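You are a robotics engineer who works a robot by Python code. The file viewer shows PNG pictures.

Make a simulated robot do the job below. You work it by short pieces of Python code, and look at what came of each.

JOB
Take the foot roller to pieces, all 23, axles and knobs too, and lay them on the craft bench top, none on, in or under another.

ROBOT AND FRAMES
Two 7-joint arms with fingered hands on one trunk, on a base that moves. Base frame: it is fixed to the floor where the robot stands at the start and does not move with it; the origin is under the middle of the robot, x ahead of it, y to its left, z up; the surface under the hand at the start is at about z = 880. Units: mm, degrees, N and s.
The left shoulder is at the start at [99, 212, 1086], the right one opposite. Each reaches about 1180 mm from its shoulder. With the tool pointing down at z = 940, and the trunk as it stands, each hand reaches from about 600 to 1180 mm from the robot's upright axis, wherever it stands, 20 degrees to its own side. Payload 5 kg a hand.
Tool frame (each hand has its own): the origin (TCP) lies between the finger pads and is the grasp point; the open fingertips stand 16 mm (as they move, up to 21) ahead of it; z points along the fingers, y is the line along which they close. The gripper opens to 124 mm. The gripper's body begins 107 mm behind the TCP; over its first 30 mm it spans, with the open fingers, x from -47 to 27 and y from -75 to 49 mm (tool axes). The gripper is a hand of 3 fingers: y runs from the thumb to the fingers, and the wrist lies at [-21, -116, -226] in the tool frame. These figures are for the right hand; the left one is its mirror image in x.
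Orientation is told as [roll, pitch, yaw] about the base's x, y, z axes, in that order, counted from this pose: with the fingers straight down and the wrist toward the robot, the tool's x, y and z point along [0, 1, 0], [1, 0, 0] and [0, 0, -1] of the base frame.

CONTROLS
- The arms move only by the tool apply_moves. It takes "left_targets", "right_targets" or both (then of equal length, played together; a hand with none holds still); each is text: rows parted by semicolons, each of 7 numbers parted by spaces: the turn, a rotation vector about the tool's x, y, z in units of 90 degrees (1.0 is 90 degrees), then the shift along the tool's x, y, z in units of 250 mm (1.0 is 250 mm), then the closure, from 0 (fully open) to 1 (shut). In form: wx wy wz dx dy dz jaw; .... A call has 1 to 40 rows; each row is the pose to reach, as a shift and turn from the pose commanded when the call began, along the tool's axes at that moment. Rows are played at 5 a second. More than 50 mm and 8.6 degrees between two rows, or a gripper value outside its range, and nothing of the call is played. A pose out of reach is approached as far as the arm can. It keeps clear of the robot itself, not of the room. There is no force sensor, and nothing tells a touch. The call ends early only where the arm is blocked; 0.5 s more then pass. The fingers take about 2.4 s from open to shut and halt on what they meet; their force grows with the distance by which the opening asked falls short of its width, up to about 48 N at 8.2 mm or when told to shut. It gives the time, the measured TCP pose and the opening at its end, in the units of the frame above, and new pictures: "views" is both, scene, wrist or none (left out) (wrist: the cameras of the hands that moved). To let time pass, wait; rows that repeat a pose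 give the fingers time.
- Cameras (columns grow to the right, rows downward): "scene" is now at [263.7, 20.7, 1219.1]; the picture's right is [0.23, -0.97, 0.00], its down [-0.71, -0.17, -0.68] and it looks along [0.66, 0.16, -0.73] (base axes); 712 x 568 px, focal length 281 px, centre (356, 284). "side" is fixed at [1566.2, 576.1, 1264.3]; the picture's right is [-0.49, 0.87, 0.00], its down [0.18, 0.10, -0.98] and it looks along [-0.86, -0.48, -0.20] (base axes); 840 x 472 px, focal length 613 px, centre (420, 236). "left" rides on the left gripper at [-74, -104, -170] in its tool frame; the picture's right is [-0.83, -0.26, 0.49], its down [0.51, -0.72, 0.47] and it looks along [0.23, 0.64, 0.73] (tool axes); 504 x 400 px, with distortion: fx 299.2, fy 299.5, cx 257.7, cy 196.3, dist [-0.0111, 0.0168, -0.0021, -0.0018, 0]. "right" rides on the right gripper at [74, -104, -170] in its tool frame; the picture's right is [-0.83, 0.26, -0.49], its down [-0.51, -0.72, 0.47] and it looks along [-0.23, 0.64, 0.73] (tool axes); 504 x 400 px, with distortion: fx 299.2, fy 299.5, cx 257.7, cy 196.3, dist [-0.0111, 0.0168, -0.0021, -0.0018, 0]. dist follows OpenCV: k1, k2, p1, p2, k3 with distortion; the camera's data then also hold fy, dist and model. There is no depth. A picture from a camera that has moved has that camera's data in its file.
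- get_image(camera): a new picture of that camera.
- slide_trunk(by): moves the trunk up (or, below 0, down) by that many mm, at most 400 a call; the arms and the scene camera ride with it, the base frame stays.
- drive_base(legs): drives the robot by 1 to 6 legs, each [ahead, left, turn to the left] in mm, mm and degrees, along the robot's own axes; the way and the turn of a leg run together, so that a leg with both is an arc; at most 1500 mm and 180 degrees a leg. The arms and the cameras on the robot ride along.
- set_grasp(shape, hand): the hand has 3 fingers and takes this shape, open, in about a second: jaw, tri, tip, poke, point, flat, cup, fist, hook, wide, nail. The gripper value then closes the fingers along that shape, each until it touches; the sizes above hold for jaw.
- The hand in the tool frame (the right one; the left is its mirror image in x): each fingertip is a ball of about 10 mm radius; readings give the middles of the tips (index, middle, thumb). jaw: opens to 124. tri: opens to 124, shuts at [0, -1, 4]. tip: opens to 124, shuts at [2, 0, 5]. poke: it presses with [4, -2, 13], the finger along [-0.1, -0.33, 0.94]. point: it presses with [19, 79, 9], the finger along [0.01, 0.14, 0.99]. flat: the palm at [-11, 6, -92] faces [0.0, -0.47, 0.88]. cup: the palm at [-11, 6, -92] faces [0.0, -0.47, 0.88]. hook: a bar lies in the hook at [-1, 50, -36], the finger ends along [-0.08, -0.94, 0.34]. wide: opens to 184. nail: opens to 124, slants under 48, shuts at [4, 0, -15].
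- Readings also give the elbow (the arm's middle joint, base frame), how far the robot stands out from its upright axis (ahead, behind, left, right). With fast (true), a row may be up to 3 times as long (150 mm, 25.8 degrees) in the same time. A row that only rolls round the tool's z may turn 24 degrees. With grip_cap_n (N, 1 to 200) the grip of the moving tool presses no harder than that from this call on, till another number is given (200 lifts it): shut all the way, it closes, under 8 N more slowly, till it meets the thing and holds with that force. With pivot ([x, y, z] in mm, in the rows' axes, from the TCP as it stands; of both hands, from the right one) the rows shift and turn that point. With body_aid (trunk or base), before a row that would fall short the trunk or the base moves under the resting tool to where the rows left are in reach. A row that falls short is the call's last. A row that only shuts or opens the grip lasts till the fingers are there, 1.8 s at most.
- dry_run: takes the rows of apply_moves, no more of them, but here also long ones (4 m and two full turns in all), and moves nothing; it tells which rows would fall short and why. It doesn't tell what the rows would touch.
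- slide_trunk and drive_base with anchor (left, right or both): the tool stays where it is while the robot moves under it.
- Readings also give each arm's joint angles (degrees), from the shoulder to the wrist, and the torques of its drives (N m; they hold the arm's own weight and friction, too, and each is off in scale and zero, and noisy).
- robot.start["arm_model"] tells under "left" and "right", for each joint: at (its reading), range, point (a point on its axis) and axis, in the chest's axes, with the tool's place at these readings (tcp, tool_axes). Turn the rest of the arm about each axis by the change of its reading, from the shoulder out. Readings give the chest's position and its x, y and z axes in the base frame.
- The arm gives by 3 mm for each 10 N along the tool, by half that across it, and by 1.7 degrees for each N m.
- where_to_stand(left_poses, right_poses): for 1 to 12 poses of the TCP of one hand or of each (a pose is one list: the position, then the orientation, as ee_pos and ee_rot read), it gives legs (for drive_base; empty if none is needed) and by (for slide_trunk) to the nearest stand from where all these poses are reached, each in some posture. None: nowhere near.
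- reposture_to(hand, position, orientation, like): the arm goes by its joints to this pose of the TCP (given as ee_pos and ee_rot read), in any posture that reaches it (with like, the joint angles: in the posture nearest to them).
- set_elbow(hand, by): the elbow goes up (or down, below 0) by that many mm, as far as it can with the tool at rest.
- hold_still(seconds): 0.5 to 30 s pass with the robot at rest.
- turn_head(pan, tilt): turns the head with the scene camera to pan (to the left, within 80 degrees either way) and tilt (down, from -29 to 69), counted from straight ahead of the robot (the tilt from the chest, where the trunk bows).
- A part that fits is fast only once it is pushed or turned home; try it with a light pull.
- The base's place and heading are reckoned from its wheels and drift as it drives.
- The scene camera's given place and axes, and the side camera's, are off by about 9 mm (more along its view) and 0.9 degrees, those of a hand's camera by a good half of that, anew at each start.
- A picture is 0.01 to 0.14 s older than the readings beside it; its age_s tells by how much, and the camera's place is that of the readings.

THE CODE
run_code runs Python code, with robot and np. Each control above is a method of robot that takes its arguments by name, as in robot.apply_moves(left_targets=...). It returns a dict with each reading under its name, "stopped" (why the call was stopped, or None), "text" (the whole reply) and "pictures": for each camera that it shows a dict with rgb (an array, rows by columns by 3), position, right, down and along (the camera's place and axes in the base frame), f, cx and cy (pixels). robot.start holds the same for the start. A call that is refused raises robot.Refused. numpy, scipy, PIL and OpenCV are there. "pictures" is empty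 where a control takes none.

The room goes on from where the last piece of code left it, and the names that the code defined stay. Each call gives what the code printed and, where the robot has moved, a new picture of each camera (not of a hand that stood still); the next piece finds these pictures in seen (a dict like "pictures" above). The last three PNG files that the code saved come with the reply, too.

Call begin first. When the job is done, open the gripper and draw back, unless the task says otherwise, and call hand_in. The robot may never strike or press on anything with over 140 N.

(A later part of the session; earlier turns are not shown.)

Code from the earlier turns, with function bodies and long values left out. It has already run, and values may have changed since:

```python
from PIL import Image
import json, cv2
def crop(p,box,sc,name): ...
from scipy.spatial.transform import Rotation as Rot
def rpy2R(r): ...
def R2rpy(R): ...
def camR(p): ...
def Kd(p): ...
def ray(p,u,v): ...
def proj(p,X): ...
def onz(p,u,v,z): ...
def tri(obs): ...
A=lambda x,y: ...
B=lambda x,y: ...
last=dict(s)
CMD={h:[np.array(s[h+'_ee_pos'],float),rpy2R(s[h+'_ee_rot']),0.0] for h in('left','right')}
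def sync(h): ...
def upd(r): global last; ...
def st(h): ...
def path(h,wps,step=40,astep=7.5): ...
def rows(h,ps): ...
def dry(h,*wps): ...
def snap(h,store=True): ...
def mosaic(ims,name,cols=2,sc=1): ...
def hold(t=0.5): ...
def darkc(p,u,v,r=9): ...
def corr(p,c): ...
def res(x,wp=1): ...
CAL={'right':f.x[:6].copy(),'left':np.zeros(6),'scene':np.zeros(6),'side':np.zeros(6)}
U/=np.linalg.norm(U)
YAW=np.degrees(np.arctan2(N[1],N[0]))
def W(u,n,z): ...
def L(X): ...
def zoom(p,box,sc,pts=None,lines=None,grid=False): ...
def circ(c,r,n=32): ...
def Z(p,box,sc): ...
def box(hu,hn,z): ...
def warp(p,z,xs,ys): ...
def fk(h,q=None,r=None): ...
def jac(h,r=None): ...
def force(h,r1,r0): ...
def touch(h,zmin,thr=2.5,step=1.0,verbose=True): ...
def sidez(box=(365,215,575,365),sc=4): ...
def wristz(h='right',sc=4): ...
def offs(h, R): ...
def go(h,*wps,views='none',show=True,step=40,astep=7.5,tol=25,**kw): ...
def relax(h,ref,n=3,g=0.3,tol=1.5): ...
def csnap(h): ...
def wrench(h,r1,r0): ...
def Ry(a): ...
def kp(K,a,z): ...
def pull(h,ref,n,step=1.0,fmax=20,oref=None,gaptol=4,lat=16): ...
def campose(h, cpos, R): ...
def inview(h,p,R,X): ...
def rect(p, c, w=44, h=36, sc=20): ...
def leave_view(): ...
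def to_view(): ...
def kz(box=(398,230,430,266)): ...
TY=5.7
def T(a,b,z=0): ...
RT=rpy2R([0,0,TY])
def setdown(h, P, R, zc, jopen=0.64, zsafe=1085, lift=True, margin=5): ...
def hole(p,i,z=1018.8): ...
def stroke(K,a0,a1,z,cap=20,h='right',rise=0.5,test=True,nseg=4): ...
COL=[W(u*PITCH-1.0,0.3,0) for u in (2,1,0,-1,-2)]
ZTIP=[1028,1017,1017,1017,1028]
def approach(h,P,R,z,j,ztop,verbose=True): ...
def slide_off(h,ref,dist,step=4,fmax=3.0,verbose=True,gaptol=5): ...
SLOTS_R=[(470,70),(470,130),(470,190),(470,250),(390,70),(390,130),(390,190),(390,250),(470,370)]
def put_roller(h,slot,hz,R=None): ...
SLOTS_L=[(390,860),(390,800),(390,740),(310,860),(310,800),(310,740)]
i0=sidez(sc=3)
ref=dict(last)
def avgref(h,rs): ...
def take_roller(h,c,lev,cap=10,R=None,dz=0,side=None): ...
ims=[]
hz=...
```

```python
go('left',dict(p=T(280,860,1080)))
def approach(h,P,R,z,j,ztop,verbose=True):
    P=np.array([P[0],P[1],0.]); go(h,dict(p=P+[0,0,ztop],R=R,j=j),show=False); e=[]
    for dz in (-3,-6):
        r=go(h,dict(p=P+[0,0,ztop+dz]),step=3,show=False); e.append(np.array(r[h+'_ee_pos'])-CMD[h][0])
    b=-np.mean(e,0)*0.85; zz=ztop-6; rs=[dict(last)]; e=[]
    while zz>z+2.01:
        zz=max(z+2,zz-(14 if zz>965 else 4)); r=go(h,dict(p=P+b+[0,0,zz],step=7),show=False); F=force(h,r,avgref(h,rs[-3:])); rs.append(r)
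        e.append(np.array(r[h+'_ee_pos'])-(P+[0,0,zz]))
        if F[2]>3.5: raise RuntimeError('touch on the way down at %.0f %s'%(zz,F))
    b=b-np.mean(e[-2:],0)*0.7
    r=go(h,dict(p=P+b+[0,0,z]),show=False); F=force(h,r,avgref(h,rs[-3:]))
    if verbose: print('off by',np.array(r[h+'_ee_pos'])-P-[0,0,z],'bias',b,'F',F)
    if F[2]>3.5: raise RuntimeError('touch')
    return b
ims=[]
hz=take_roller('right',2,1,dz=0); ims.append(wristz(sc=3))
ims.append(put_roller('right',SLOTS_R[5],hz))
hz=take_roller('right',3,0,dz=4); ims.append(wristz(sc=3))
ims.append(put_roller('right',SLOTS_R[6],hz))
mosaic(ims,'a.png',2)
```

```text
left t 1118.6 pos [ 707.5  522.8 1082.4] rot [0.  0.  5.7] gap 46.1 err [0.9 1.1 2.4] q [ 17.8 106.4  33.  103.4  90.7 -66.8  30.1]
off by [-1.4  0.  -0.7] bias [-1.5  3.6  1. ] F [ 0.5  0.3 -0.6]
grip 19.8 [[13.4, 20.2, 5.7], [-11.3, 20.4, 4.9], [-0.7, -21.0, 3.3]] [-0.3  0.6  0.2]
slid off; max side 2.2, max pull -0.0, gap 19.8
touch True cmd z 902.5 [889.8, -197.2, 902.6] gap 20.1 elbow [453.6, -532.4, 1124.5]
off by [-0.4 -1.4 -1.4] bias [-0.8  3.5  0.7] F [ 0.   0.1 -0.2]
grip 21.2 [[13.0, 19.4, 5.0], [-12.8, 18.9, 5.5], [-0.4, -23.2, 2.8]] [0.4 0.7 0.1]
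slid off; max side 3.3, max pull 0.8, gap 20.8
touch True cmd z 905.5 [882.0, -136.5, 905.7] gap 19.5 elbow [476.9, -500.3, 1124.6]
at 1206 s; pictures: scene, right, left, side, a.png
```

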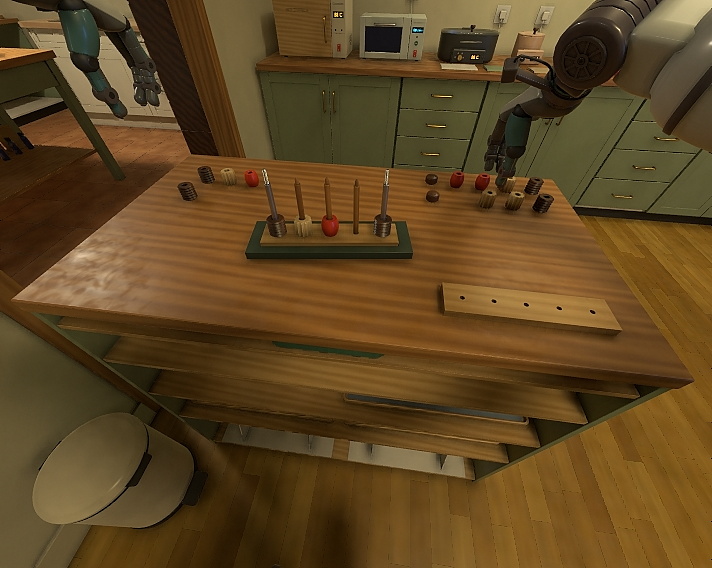

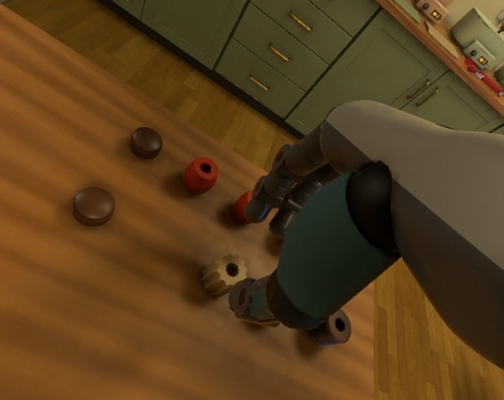

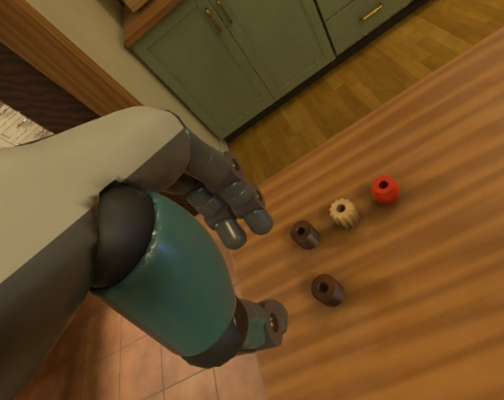

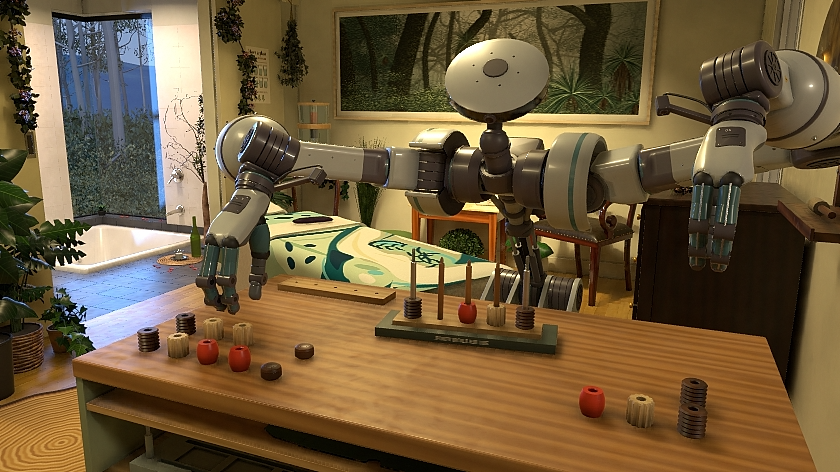

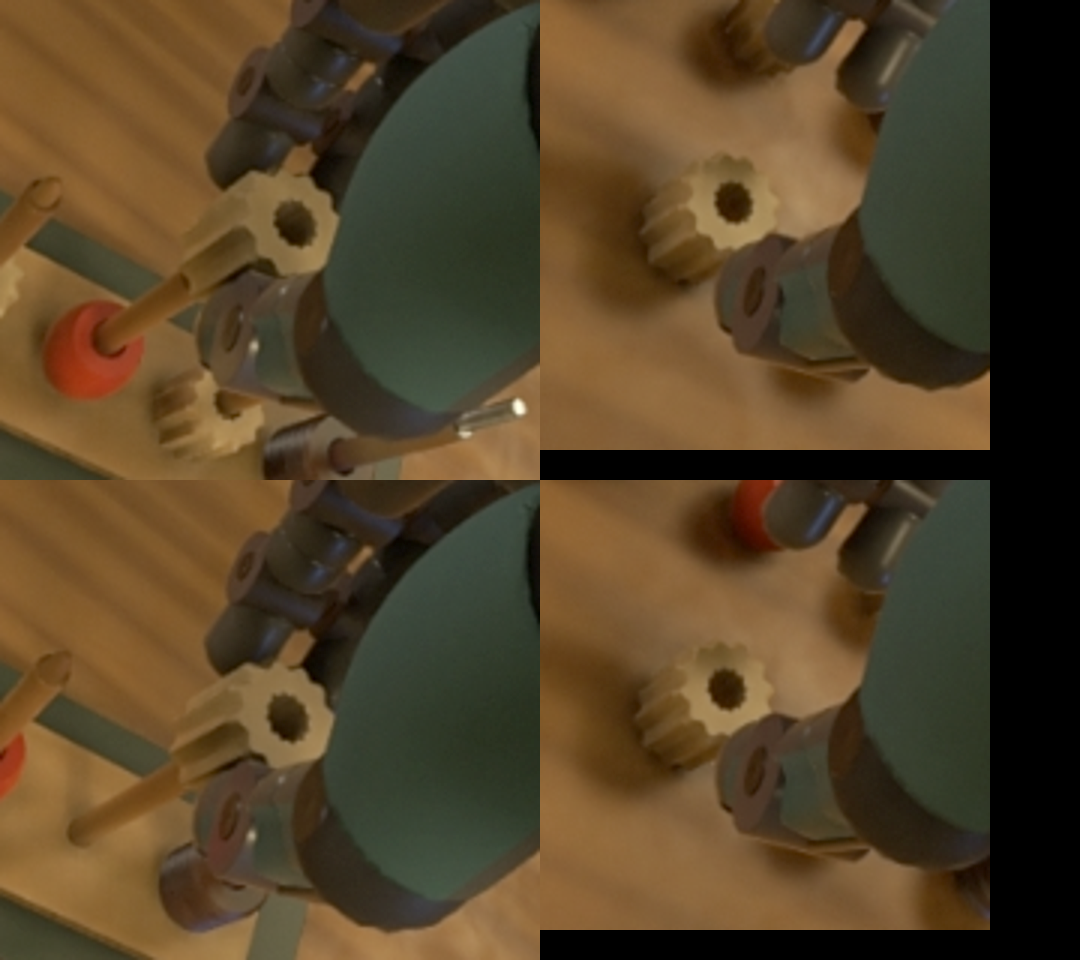

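```python
ims=[]
hz=take_roller('right',2,0,dz=0.5); ims.append(wristz(sc=3))
ims.append(put_roller('right',SLOTS_R[7],hz))
hz=take_roller('right',4,0,dz=7,R=rpy2R([0,8,YAW])); ims.append(wristz(sc=3))
ims.append(put_roller('right',SLOTS_R[8],hz,R=rpy2R([0,8,TY])))
mosaic(ims,'a.png',2)
```

```text
off by [-0.7  0.1 -0.8] bias [-0.7  3.4  1.4] F [-0.1  0.3 -0.7]
grip 25.4 [[11.6, 21.7, 3.8], [-12.2, 21.1, 5.2], [1.1, -22.8, 2.6]] [-0.3 -0.3  0.1]
slid off; max side 2.8, max pull 0.3, gap 24.1
touch True cmd z 903.0 [877.3, -78.0, 902.9] gap 24.5 elbow [501.3, -468.8, 1133.5]
off by [-0.7 -1.3 -0.6] bias [-0.5  3.3  1.5] F [-0.3 -0.4  0.7]
grip 23.6 [[11.8, 20.2, 4.7], [-12.5, 20.8, 5.1], [-0.5, -22.0, 2.8]] [1.7 1.3 0. ]
slid off; max side 3.0, max pull 1.7, gap 23.4
touch True cmd z 909.5 [944.9, 49.7, 910.8] gap 23.6 elbow [565.2, -307.3, 1143.4]
at 1299 s; pictures: scene, right, side, a.png
```

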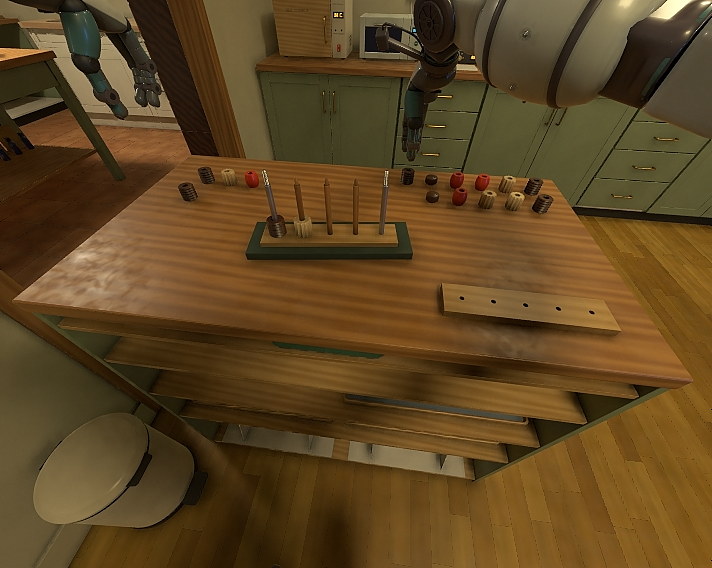

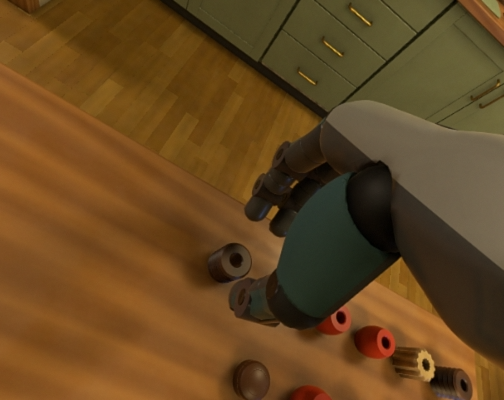

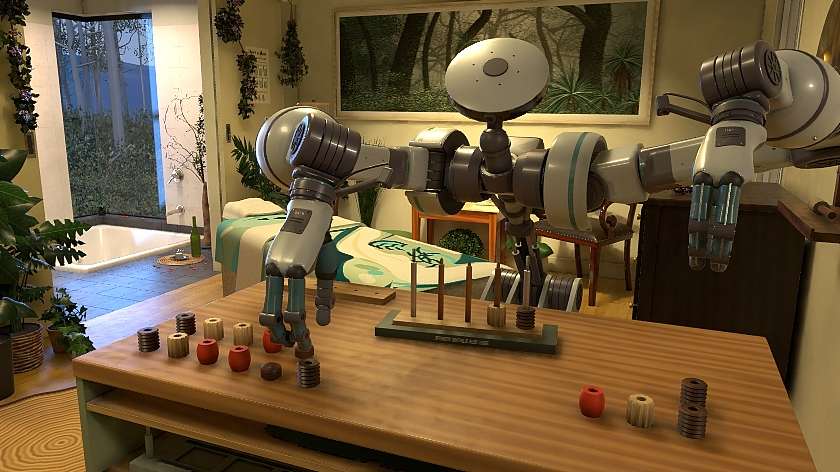

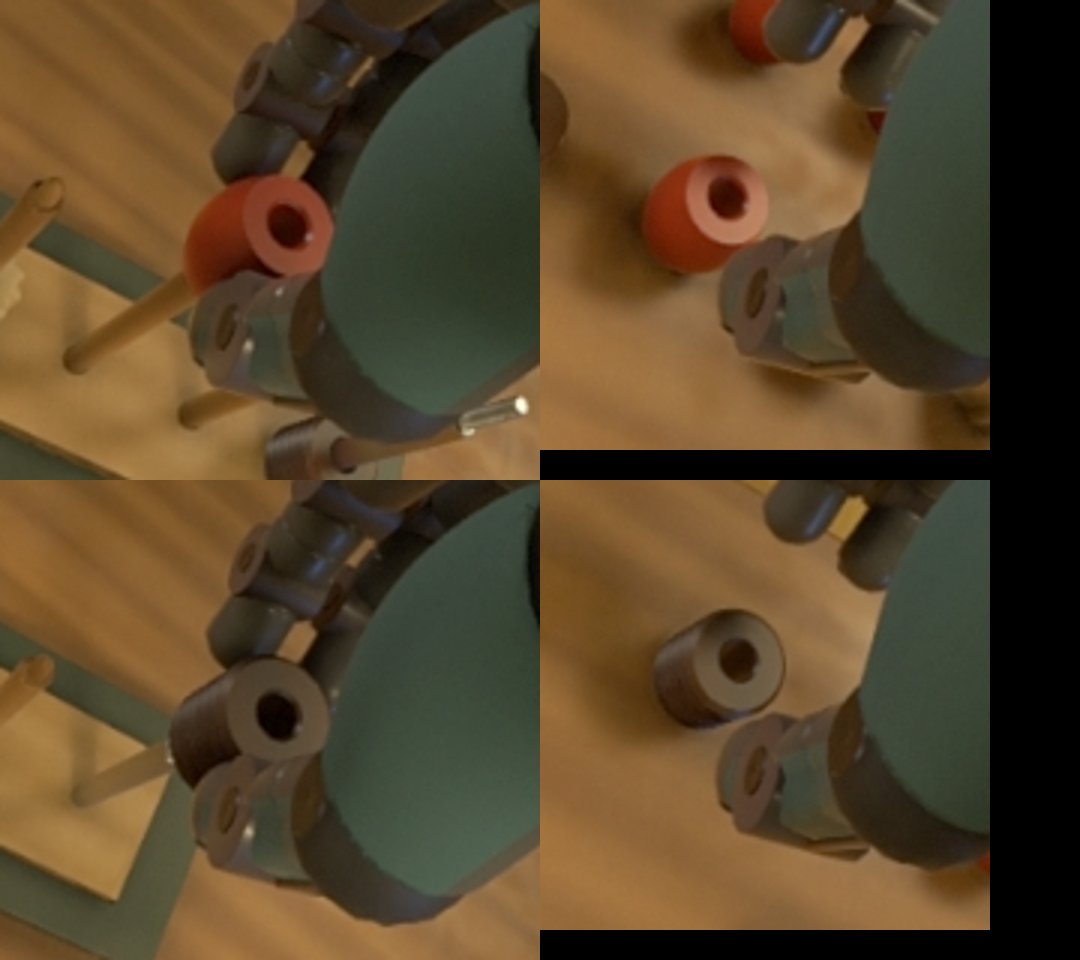

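```python
go('right',dict(d=[0,0,120]),dict(p=T(300,150,1085),R=RT))
ims=[]
hz=take_roller('left',0,0,dz=7,R=rpy2R([0,8,YAW])); ims.append(wristz('left',sc=3))
ims.append(put_roller('left',SLOTS_L[4],hz+1,R=rpy2R([0,8,TY])))
hz=take_roller('left',1,0,dz=4); ims.append(wristz('left',sc=3))
ims.append(put_roller('left',SLOTS_L[5],hz+0.5))
go('left',dict(d=[0,0,120]))
mosaic(ims,'a.png',2)
```

```text
right t 1302.6 pos [ 797.  -187.8 1084. ] rot [0.1 0.2 5.8] gap 46.7 err [-0.5 -5.1 -1. ] q [143.8  50.1 -87.2 103.9  77.6 -78.9  49.8]
off by [0.5 1.2 0.5] bias [-0.1 -0.3 -0.4] F [-0.3 -0.3  0.3]
grip 21.4 [[-12.1, 17.1, 6.1], [13.7, 19.7, 4.8], [0.0, -24.1, 3.0]] [ 3.4  0.1 -0.9]
slid off; max side 4.7, max pull 2.1, gap 19.5
touch True cmd z 908.5 [740.6, 465.5, 911.2] gap 19.8 elbow [253.1, 643.7, 1241.1]
off by [-0.9 -1.2  0.2] bias [-0.1 -0.4 -0.6] F [-0.2 -0.3 -0.2]
grip 23.2 [[-13.4, 21.1, 4.0], [12.2, 20.9, 4.7], [0.5, -21.6, 3.3]] [0.1 0.3 0.6]
slid off; max side 5.4, max pull 0.4, gap 22.7
touch True cmd z 905.0 [748.7, 406.0, 906.4] gap 22.8 elbow [266.0, 634.2, 1249.6]
left t 1399.5 pos [ 748.2  407.3 1081.9] rot [-0.1  0.1  5.7] gap 46.4 err [-0.2  2.   2.2] q [  8.5 118.6  37.2 106.2  91.3 -60.5  44. ]
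at 1400 s; pictures: scene, right, left, side, a.png
```

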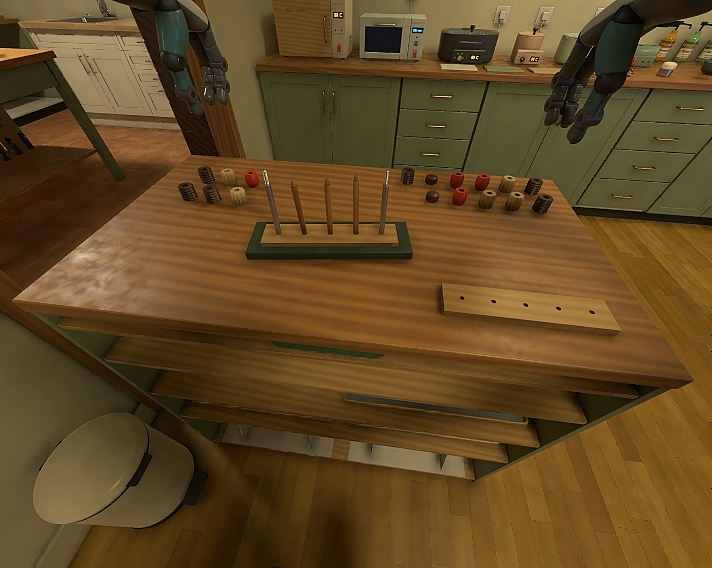

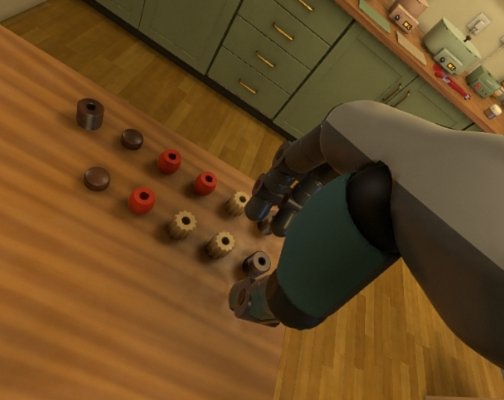

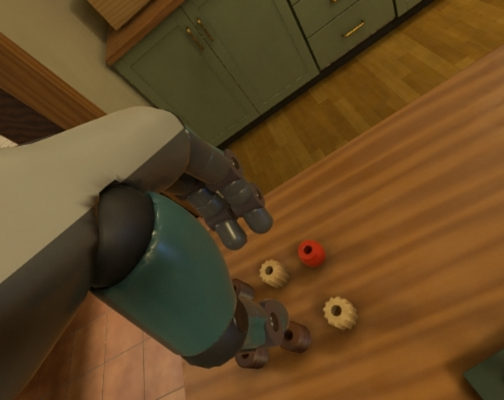

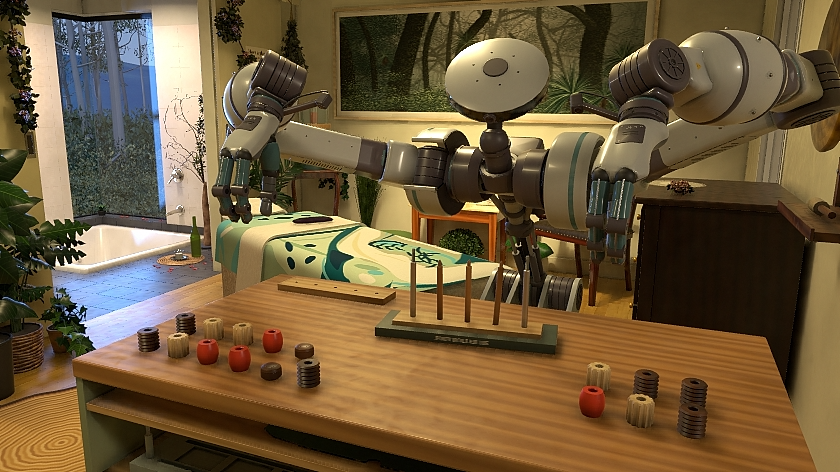

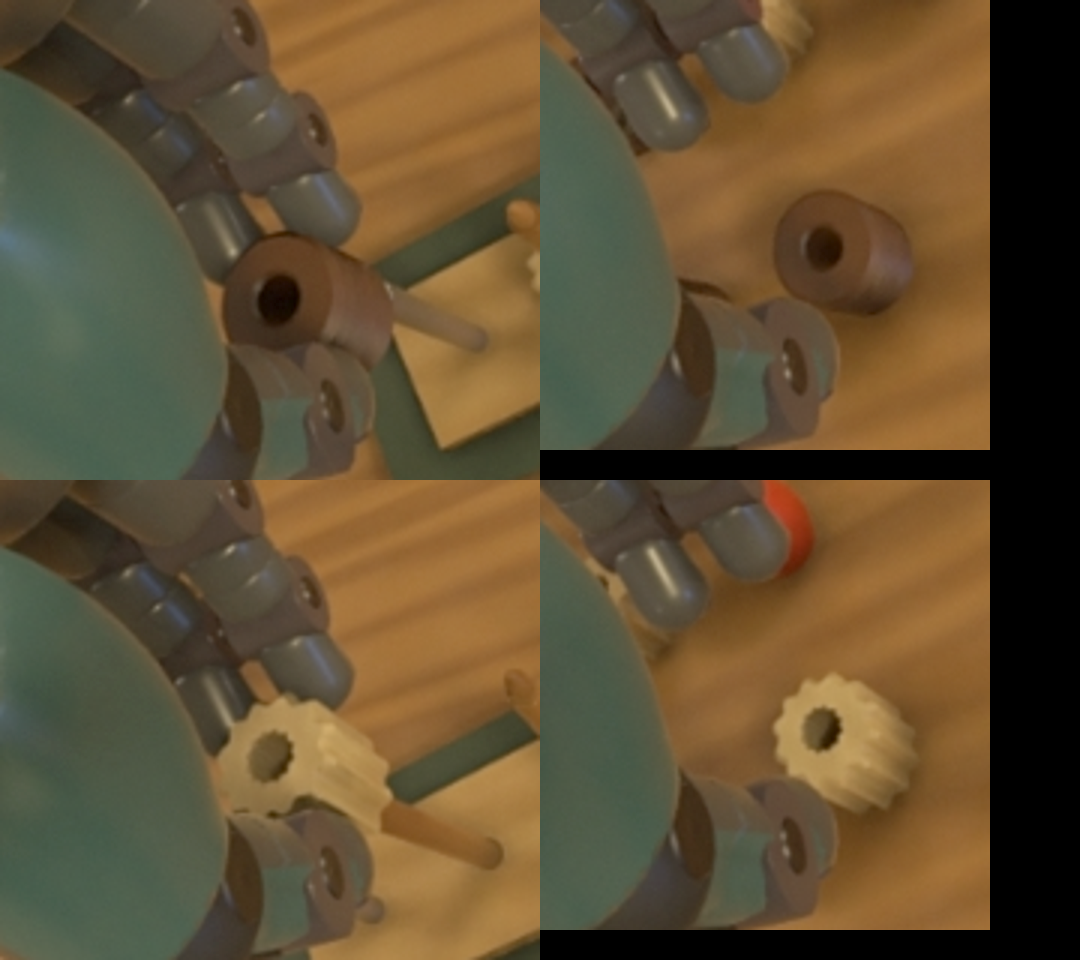

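```python
go('left',dict(p=T(280,860,1085)))
VA=[]
for P,rpy in ((W(-120,20,1080),[0,0,YAW+30]),(W(-60,60,1075),[0,-25,YAW]),(W(-90,-10,1075),[0,0,YAW+80]),(W(-50,0,1080),[0,0,YAW-20])):
    go('right',dict(p=P,R=rpy)); VA.append(csnap('right'))
ln=[[COL[i]+[0,0,908.5],COL[i]+[0,0,ZTIP[i]]] for i in range(5)]
mosaic([zoom(p,(0,90,300,400),3,pts=np.array(ln).reshape(-1,3)) for p in VA],'a.png',2)
Image.fromarray(zoom(corr(snap('side',False),CAL['side']),(385,245,555,345),8,pts=np.array(ln).reshape(-1,3))).save('b.png')
```

```text
left t 1401.0 pos [ 704.6  520.6 1087.4] rot [-0.1  0.   5.7] gap 46.4 err [-2.  -1.1  2.4] q [ 16.2 105.5  35.2 104.   90.1 -67.9  30.6]
right t 1402.8 pos [ 712.5   51.2 1076.8] rot [-0.4  0.2 45. ] gap 46.7 err [ 1.1 -0.7 -3.2] q [140.6  34.2 -82.3 106.4  87.7 -69.9  31.2]
right t 1404.4 pos [ 734.4  115.6 1073.2] rot [ -0.1 -24.7  14.6] gap 46.7 err [-0.3 -4.5 -1.8] q [141.1  27.1 -88.3 118.3  45.2 -79.2  82.7]
right t 1407.9 pos [ 674.8   70.7 1075.3] rot [ 0.3 -0.1 94.7] gap 46.7 err [ 0.1 -2.5  0.3] q [135.   30.7 -78.1  97.1 116.8 -72.  -26.4]
right t 1411.3 pos [ 674.4  110.8 1077.4] rot [-0.1  0.1 -5.5] gap 46.7 err [ 0.2 -3.7 -2.6] q [153.5  19.7 -94.3 109.   79.8 -89.1  94.3]
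at 1411 s; pictures: scene, right, left, side, a.png, b.png
```

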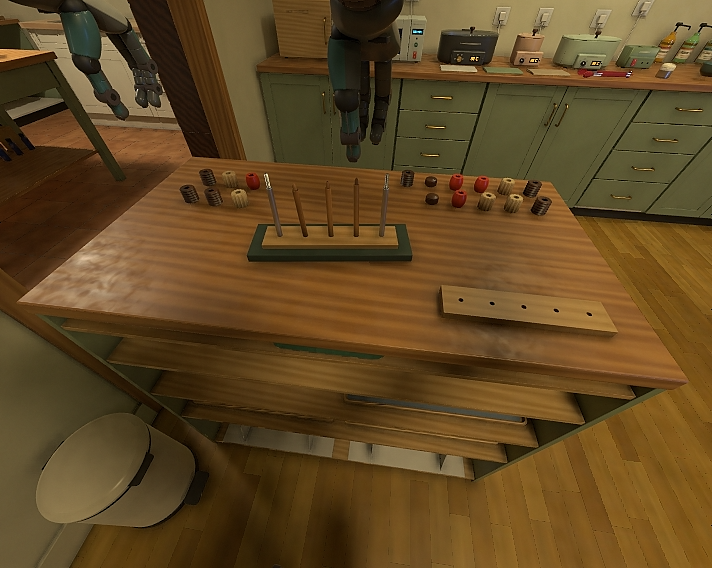

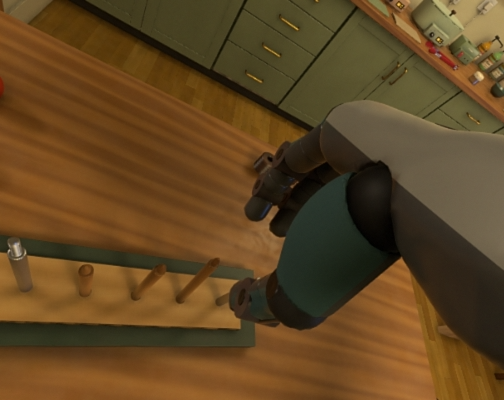

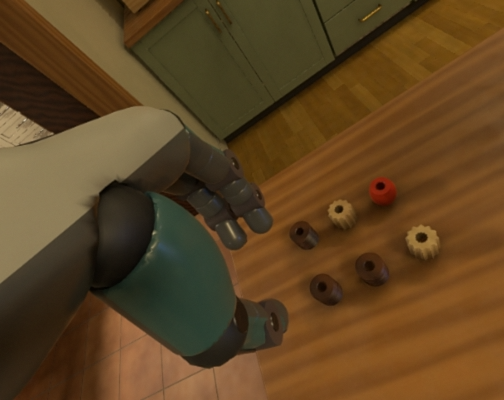

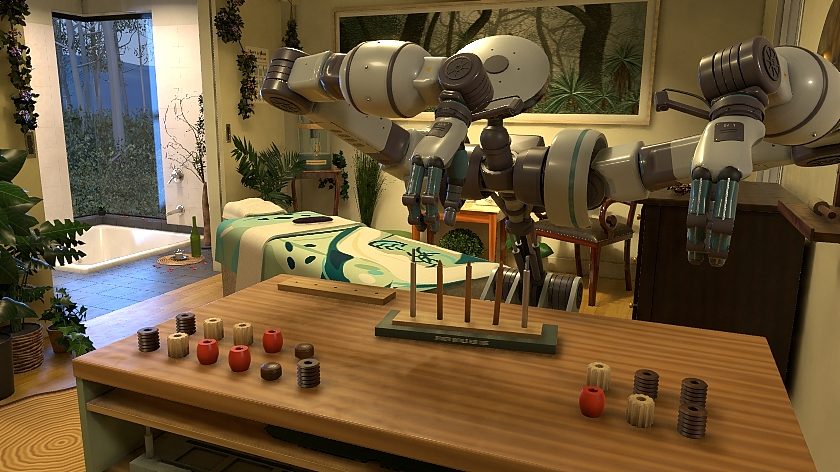

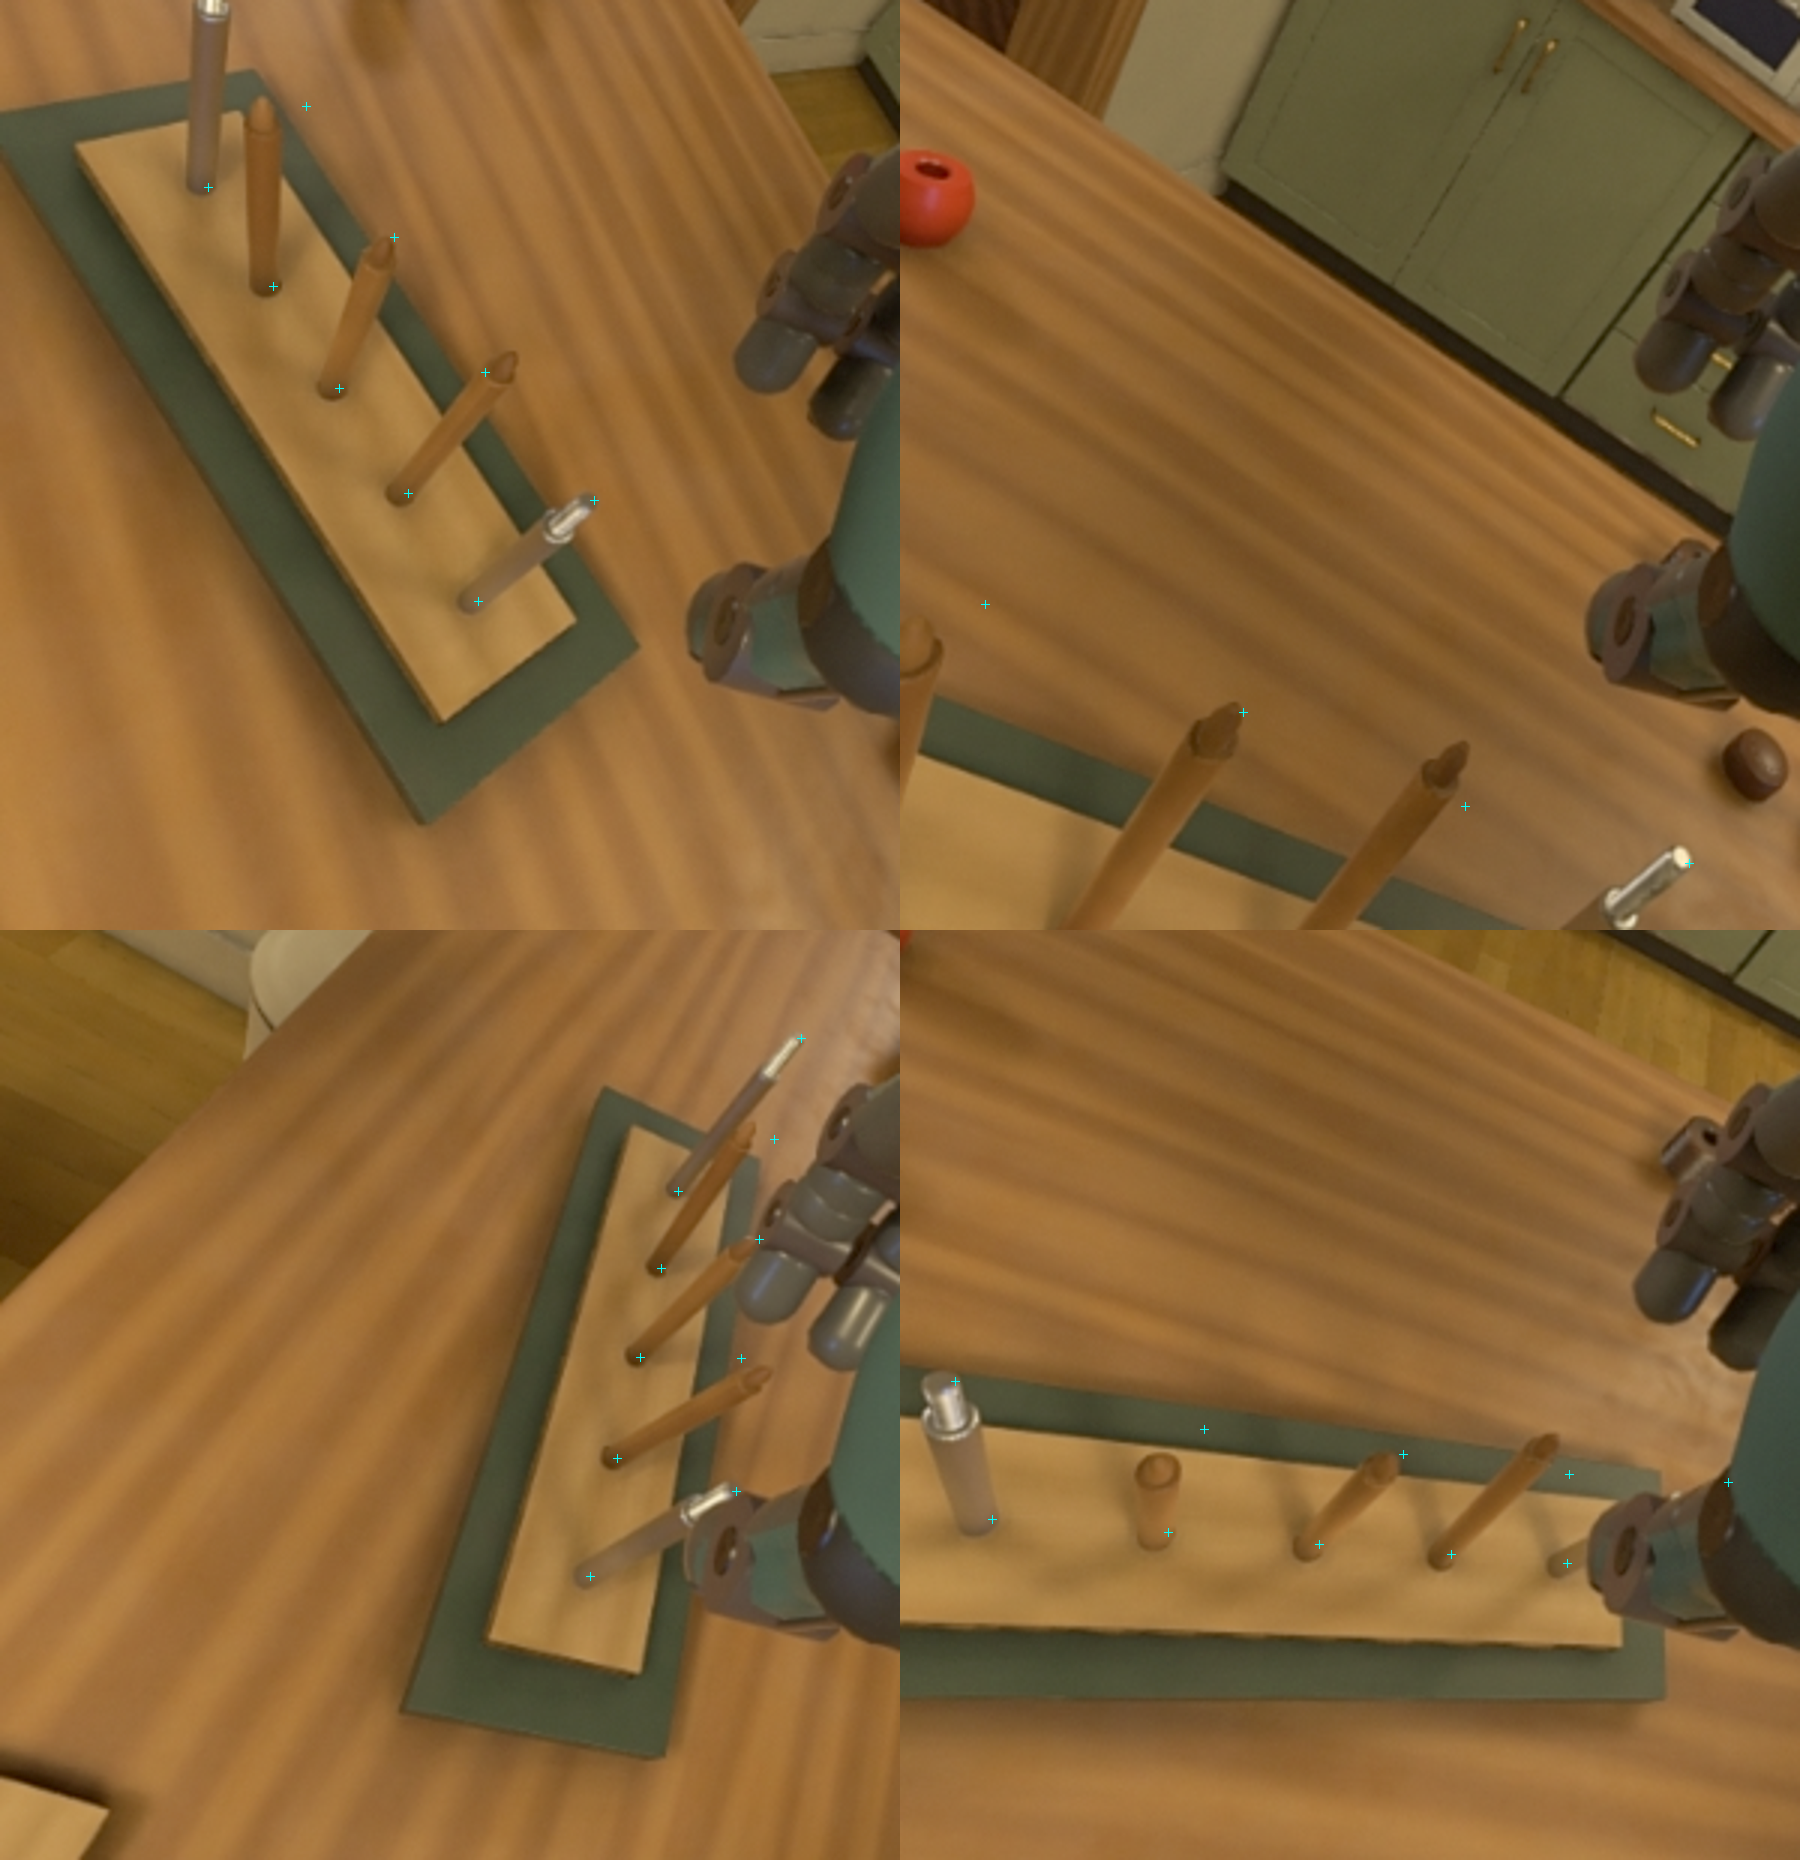

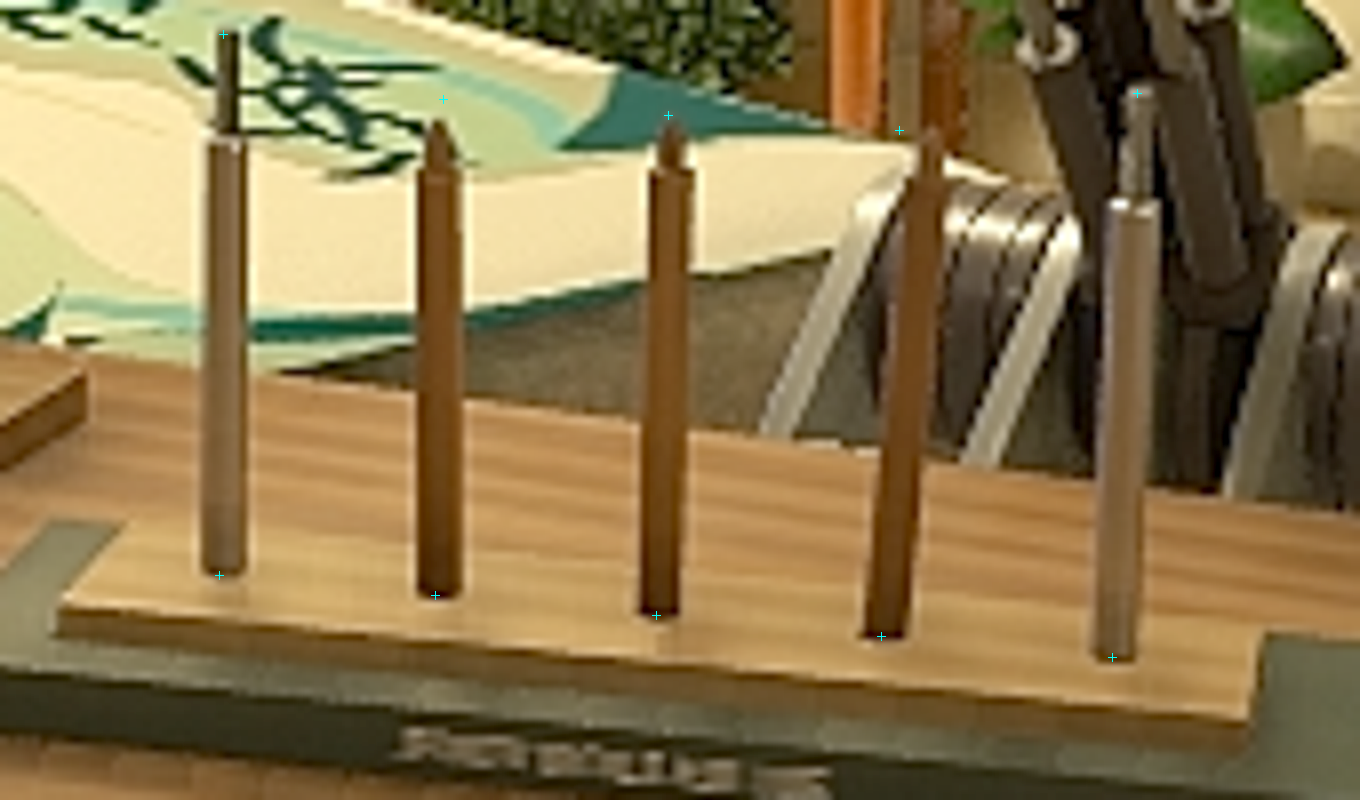

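```python
def za(k,x,y): return (VA[k],(x-900*(k%2)+0.5)/3-0.5,90+(y-930*(k//2)+0.5)/3-0.5)
sdc=corr(snap('side',False),CAL['side']); zs=Z(sdc,(385,245),8)
TIP={}
for i,o in ((1,[za(0,261,98),za(2,750,1124),za(3,1159,1460),zs(932,128)]),(2,[za(0,389,238),za(1,1236,704),za(3,1391,1456),zs(673,121)]),(3,[za(0,514,353),za(1,1466,743),za(2,770,1369),za(3,1555,1437),zs(438,119)]),(4,[za(0,585,502),za(1,1682,857),za(2,727,1490),zs(227,33)])):
    X,e=tri(o); TIP[i]=X; print(i,L(X),e)
FOOT={}
for i,o in ((0,[za(0,201,183),za(2,676,1190),za(3,978,1520),zs(1113,655)]),(1,[za(0,266,284),za(2,657,1268),za(3,1156,1536),zs(884,633)]),(2,[za(0,332,388),za(2,636,1357),za(3,1309,1548),zs(658,612)]),(3,[za(0,400,493),za(2,612,1458),za(3,1441,1557),zs(438,593)]),(4,[za(0,471,602),za(2,586,1577),za(3,1560,1566),zs(223,571)])):
    X,e=tri(o); FOOT[i]=X; print('foot',i,L(X),e)
go('right',dict(p=[800,60,1090],R=[0,0,105]))
upd(robot.set_grasp(shape='tip',hand='right')); CMD['right'][2]=0
def toolview(p,h,sc=5):
    tp=np.array(last[h+'_ee_pos']);tR=rpy2R(last[h+'_ee_rot'])
    a,b=np.meshgrid(np.arange(-90,90,1/sc),np.arange(-130,30,1/sc))
    X=tp+a.reshape(-1,1)*tR[:,1]+b.reshape(-1,1)*tR[:,2]
    uv=proj(p,X).astype(np.float32).reshape(*a.shape,2)
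    im=(255*(cv2.remap(p['rgb'],uv[...,0],uv[...,1],cv2.INTER_CUBIC)/255.)**0.65).astype(np.uint8)
    for k in range(-80,90,20): cv2.line(im,((k+90)*sc,0),((k+90)*sc,im.shape[0]),(0,255,0) if k else (255,0,0),1)
    for k in range(-120,30,20): cv2.line(im,(0,(k+130)*sc),(im.shape[1],(k+130)*sc),(0,255,0) if k else (255,0,0),1)
    return im
ims=[]
for j in (0.8,0.92):
    go('right',dict(j=j),dict(n=3)); print(last['right_fingertips']); ims.append(toolview(corr(snap('side',False),CAL['side']),'right'))
mosaic(ims,'a.png')
```

```text
1 [  53.    -8.7 1014.9] [0.7, 1.8, 1.6, 1.1]
2 [   0.6    0.4 1015.6] [1.0, 1.4, 1.2, 0.6]
3 [ -46.3   12.5 1015.1] [0.6, 1.8, 1.1, 1.6, 1.0]
4 [ -95.3   -0.9 1027.4] [0.8, 2.2, 1.6, 0.6]
foot 0 [ 95.7  -0.7 908.4] [0.8, 1.2, 1.8, 1.4]
foot 1 [ 48.   -1.2 908. ] [0.5, 1.3, 1.7, 1.2]
foot 2 [  0.1  -1.4 907.7] [0.4, 1.4, 1.9, 1.2]
foot 3 [-47.3  -1.3 907.3] [0.4, 1.2, 2.0, 1.4]
foot 4 [-95.2  -1.3 907.8] [0.5, 1.3, 1.8, 1.1]
right t 1414.9 pos [ 799.1   54.9 1087.7] rot [  0.1  -0.1 104.9] gap 46.7 err [-0.9 -5.1 -2.3] q [131.9  20.2 -73.8  68.9 119.1 -86.9 -51.1]
right t 1419.0 pos [ 800.    55.7 1087.7] rot [  0.1   0.  104.9] gap 23.5 err [ 0.  -4.3 -2.3] q [131.9  20.2 -73.8  68.9 119.1 -86.9 -51. ]
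[[1.7, 21.5, 5.1], [-12.7, -4.3, -56.9], [0.3, -22.9, 3.8]]
right t 1420.6 pos [ 800.    55.7 1087.7] rot [  0.1   0.  104.9] gap 8.6 err [ 0.  -4.3 -2.3] q [131.9  20.2 -73.8  68.9 119.1 -86.9 -51. ]
[[3.1, 14.2, 5.0], [-12.5, -3.7, -56.0], [0.0, -15.5, 3.9]]
at 1421 s; pictures: scene, right, side, a.png
```

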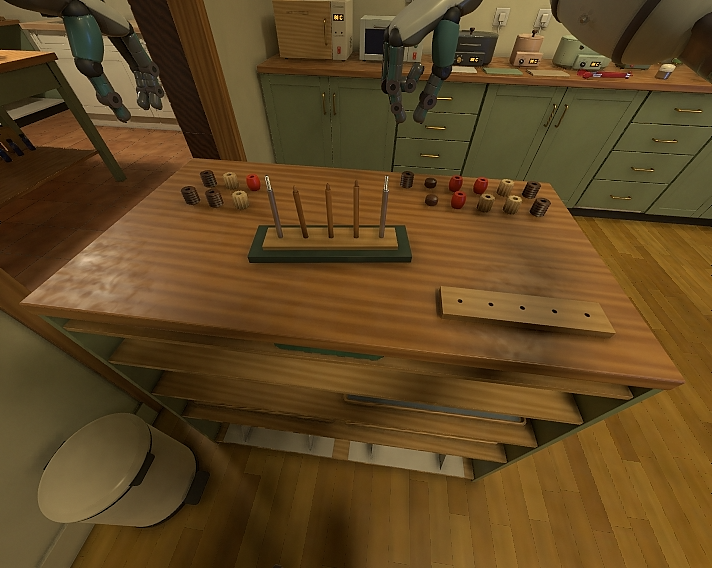

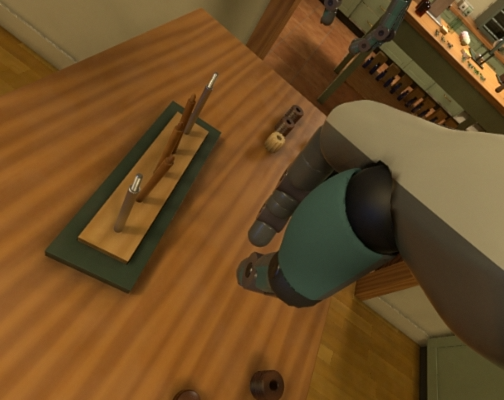

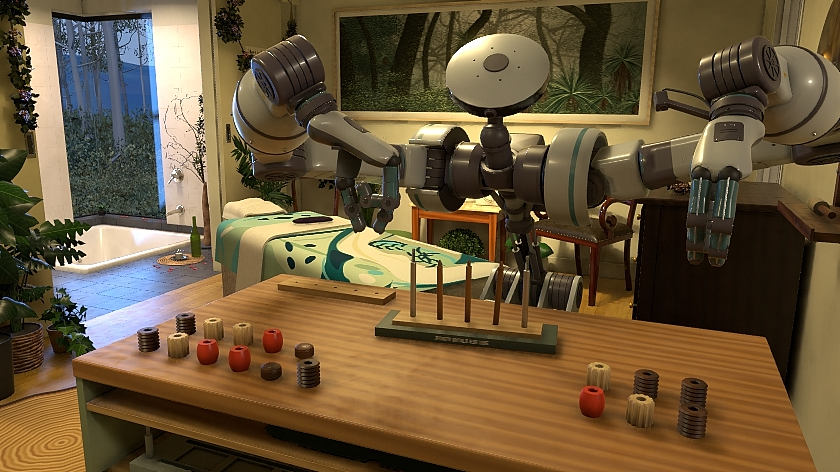

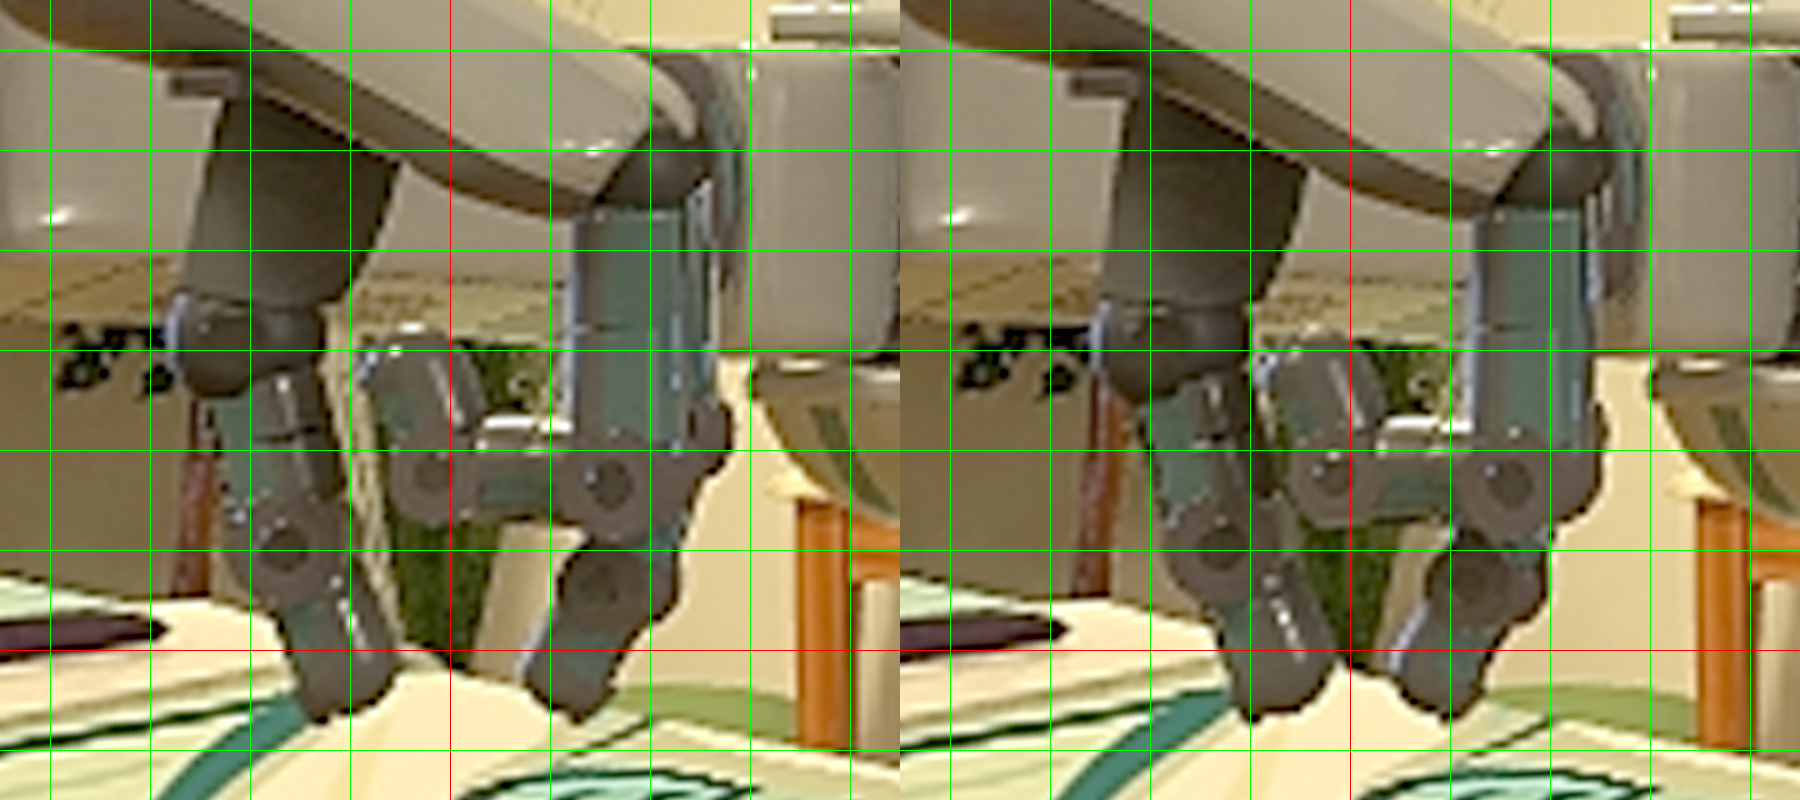

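```python
CMD['right'][0]=CMD['right'][0]+np.array([-0.3,-3.3,-1.3])   # steady lag seen in the readings
TH=68
RP=Rot.from_rotvec(-np.radians(TH)*U).as_matrix()@Ry(90)
RLAY=rpy2R([90-TH,0,TY])
up_tool=RP.T@[0,0,1]; print(R2rpy(RP),up_tool*100,RLAY@up_tool*100)
dry('right',dict(p=W(-47,-20,1100),R=Ry(90)),dict(p=W(-47,-45,1090),R=RP),dict(p=W(-47,-45,962)),dict(p=W(48,-45,962)),dict(p=W(48,0,962)),dict(p=W(48,0,1100)),dict(p=T(240,230,1050),R=RLAY),dict(p=T(240,230,895)))
go('right',dict(p=W(-47,-20,1100),R=Ry(90),j=0.8),dict(p=W(-47,-45,1090),R=RP)); print(last['right_elbow'],fk('right')[2][3:])
```

```text
[-68.    0.  104.8] [-92.7  -0.  -37.5] [  9.9 -99.5  -0. ]
every row is in reach
right fingertips at the last pose, as now bent (base frame): [[743.0, -103.0, 892.0], [728.0, -143.0, 943.0], [713.0, -110.0, 892.0]]
right t 1424.0 pos [ 629.4  106.6 1090.3] rot [-68.1   0.1 104.9] gap 22.0 err [-0.5  0.7  0.3] q [126.6  40.1 -76.6 136.3  42.8 -50.3 -14.8]
[485.8, -492.9, 1116.9] [[ 482.8 -493.3 1118.2]
 [ 500.6 -351.5 1147.3]
 [ 463.4  -57.3 1194.6]
 [ 494.3  -14.9 1178.2]]
at 1424 s; pictures: scene, right, side
```

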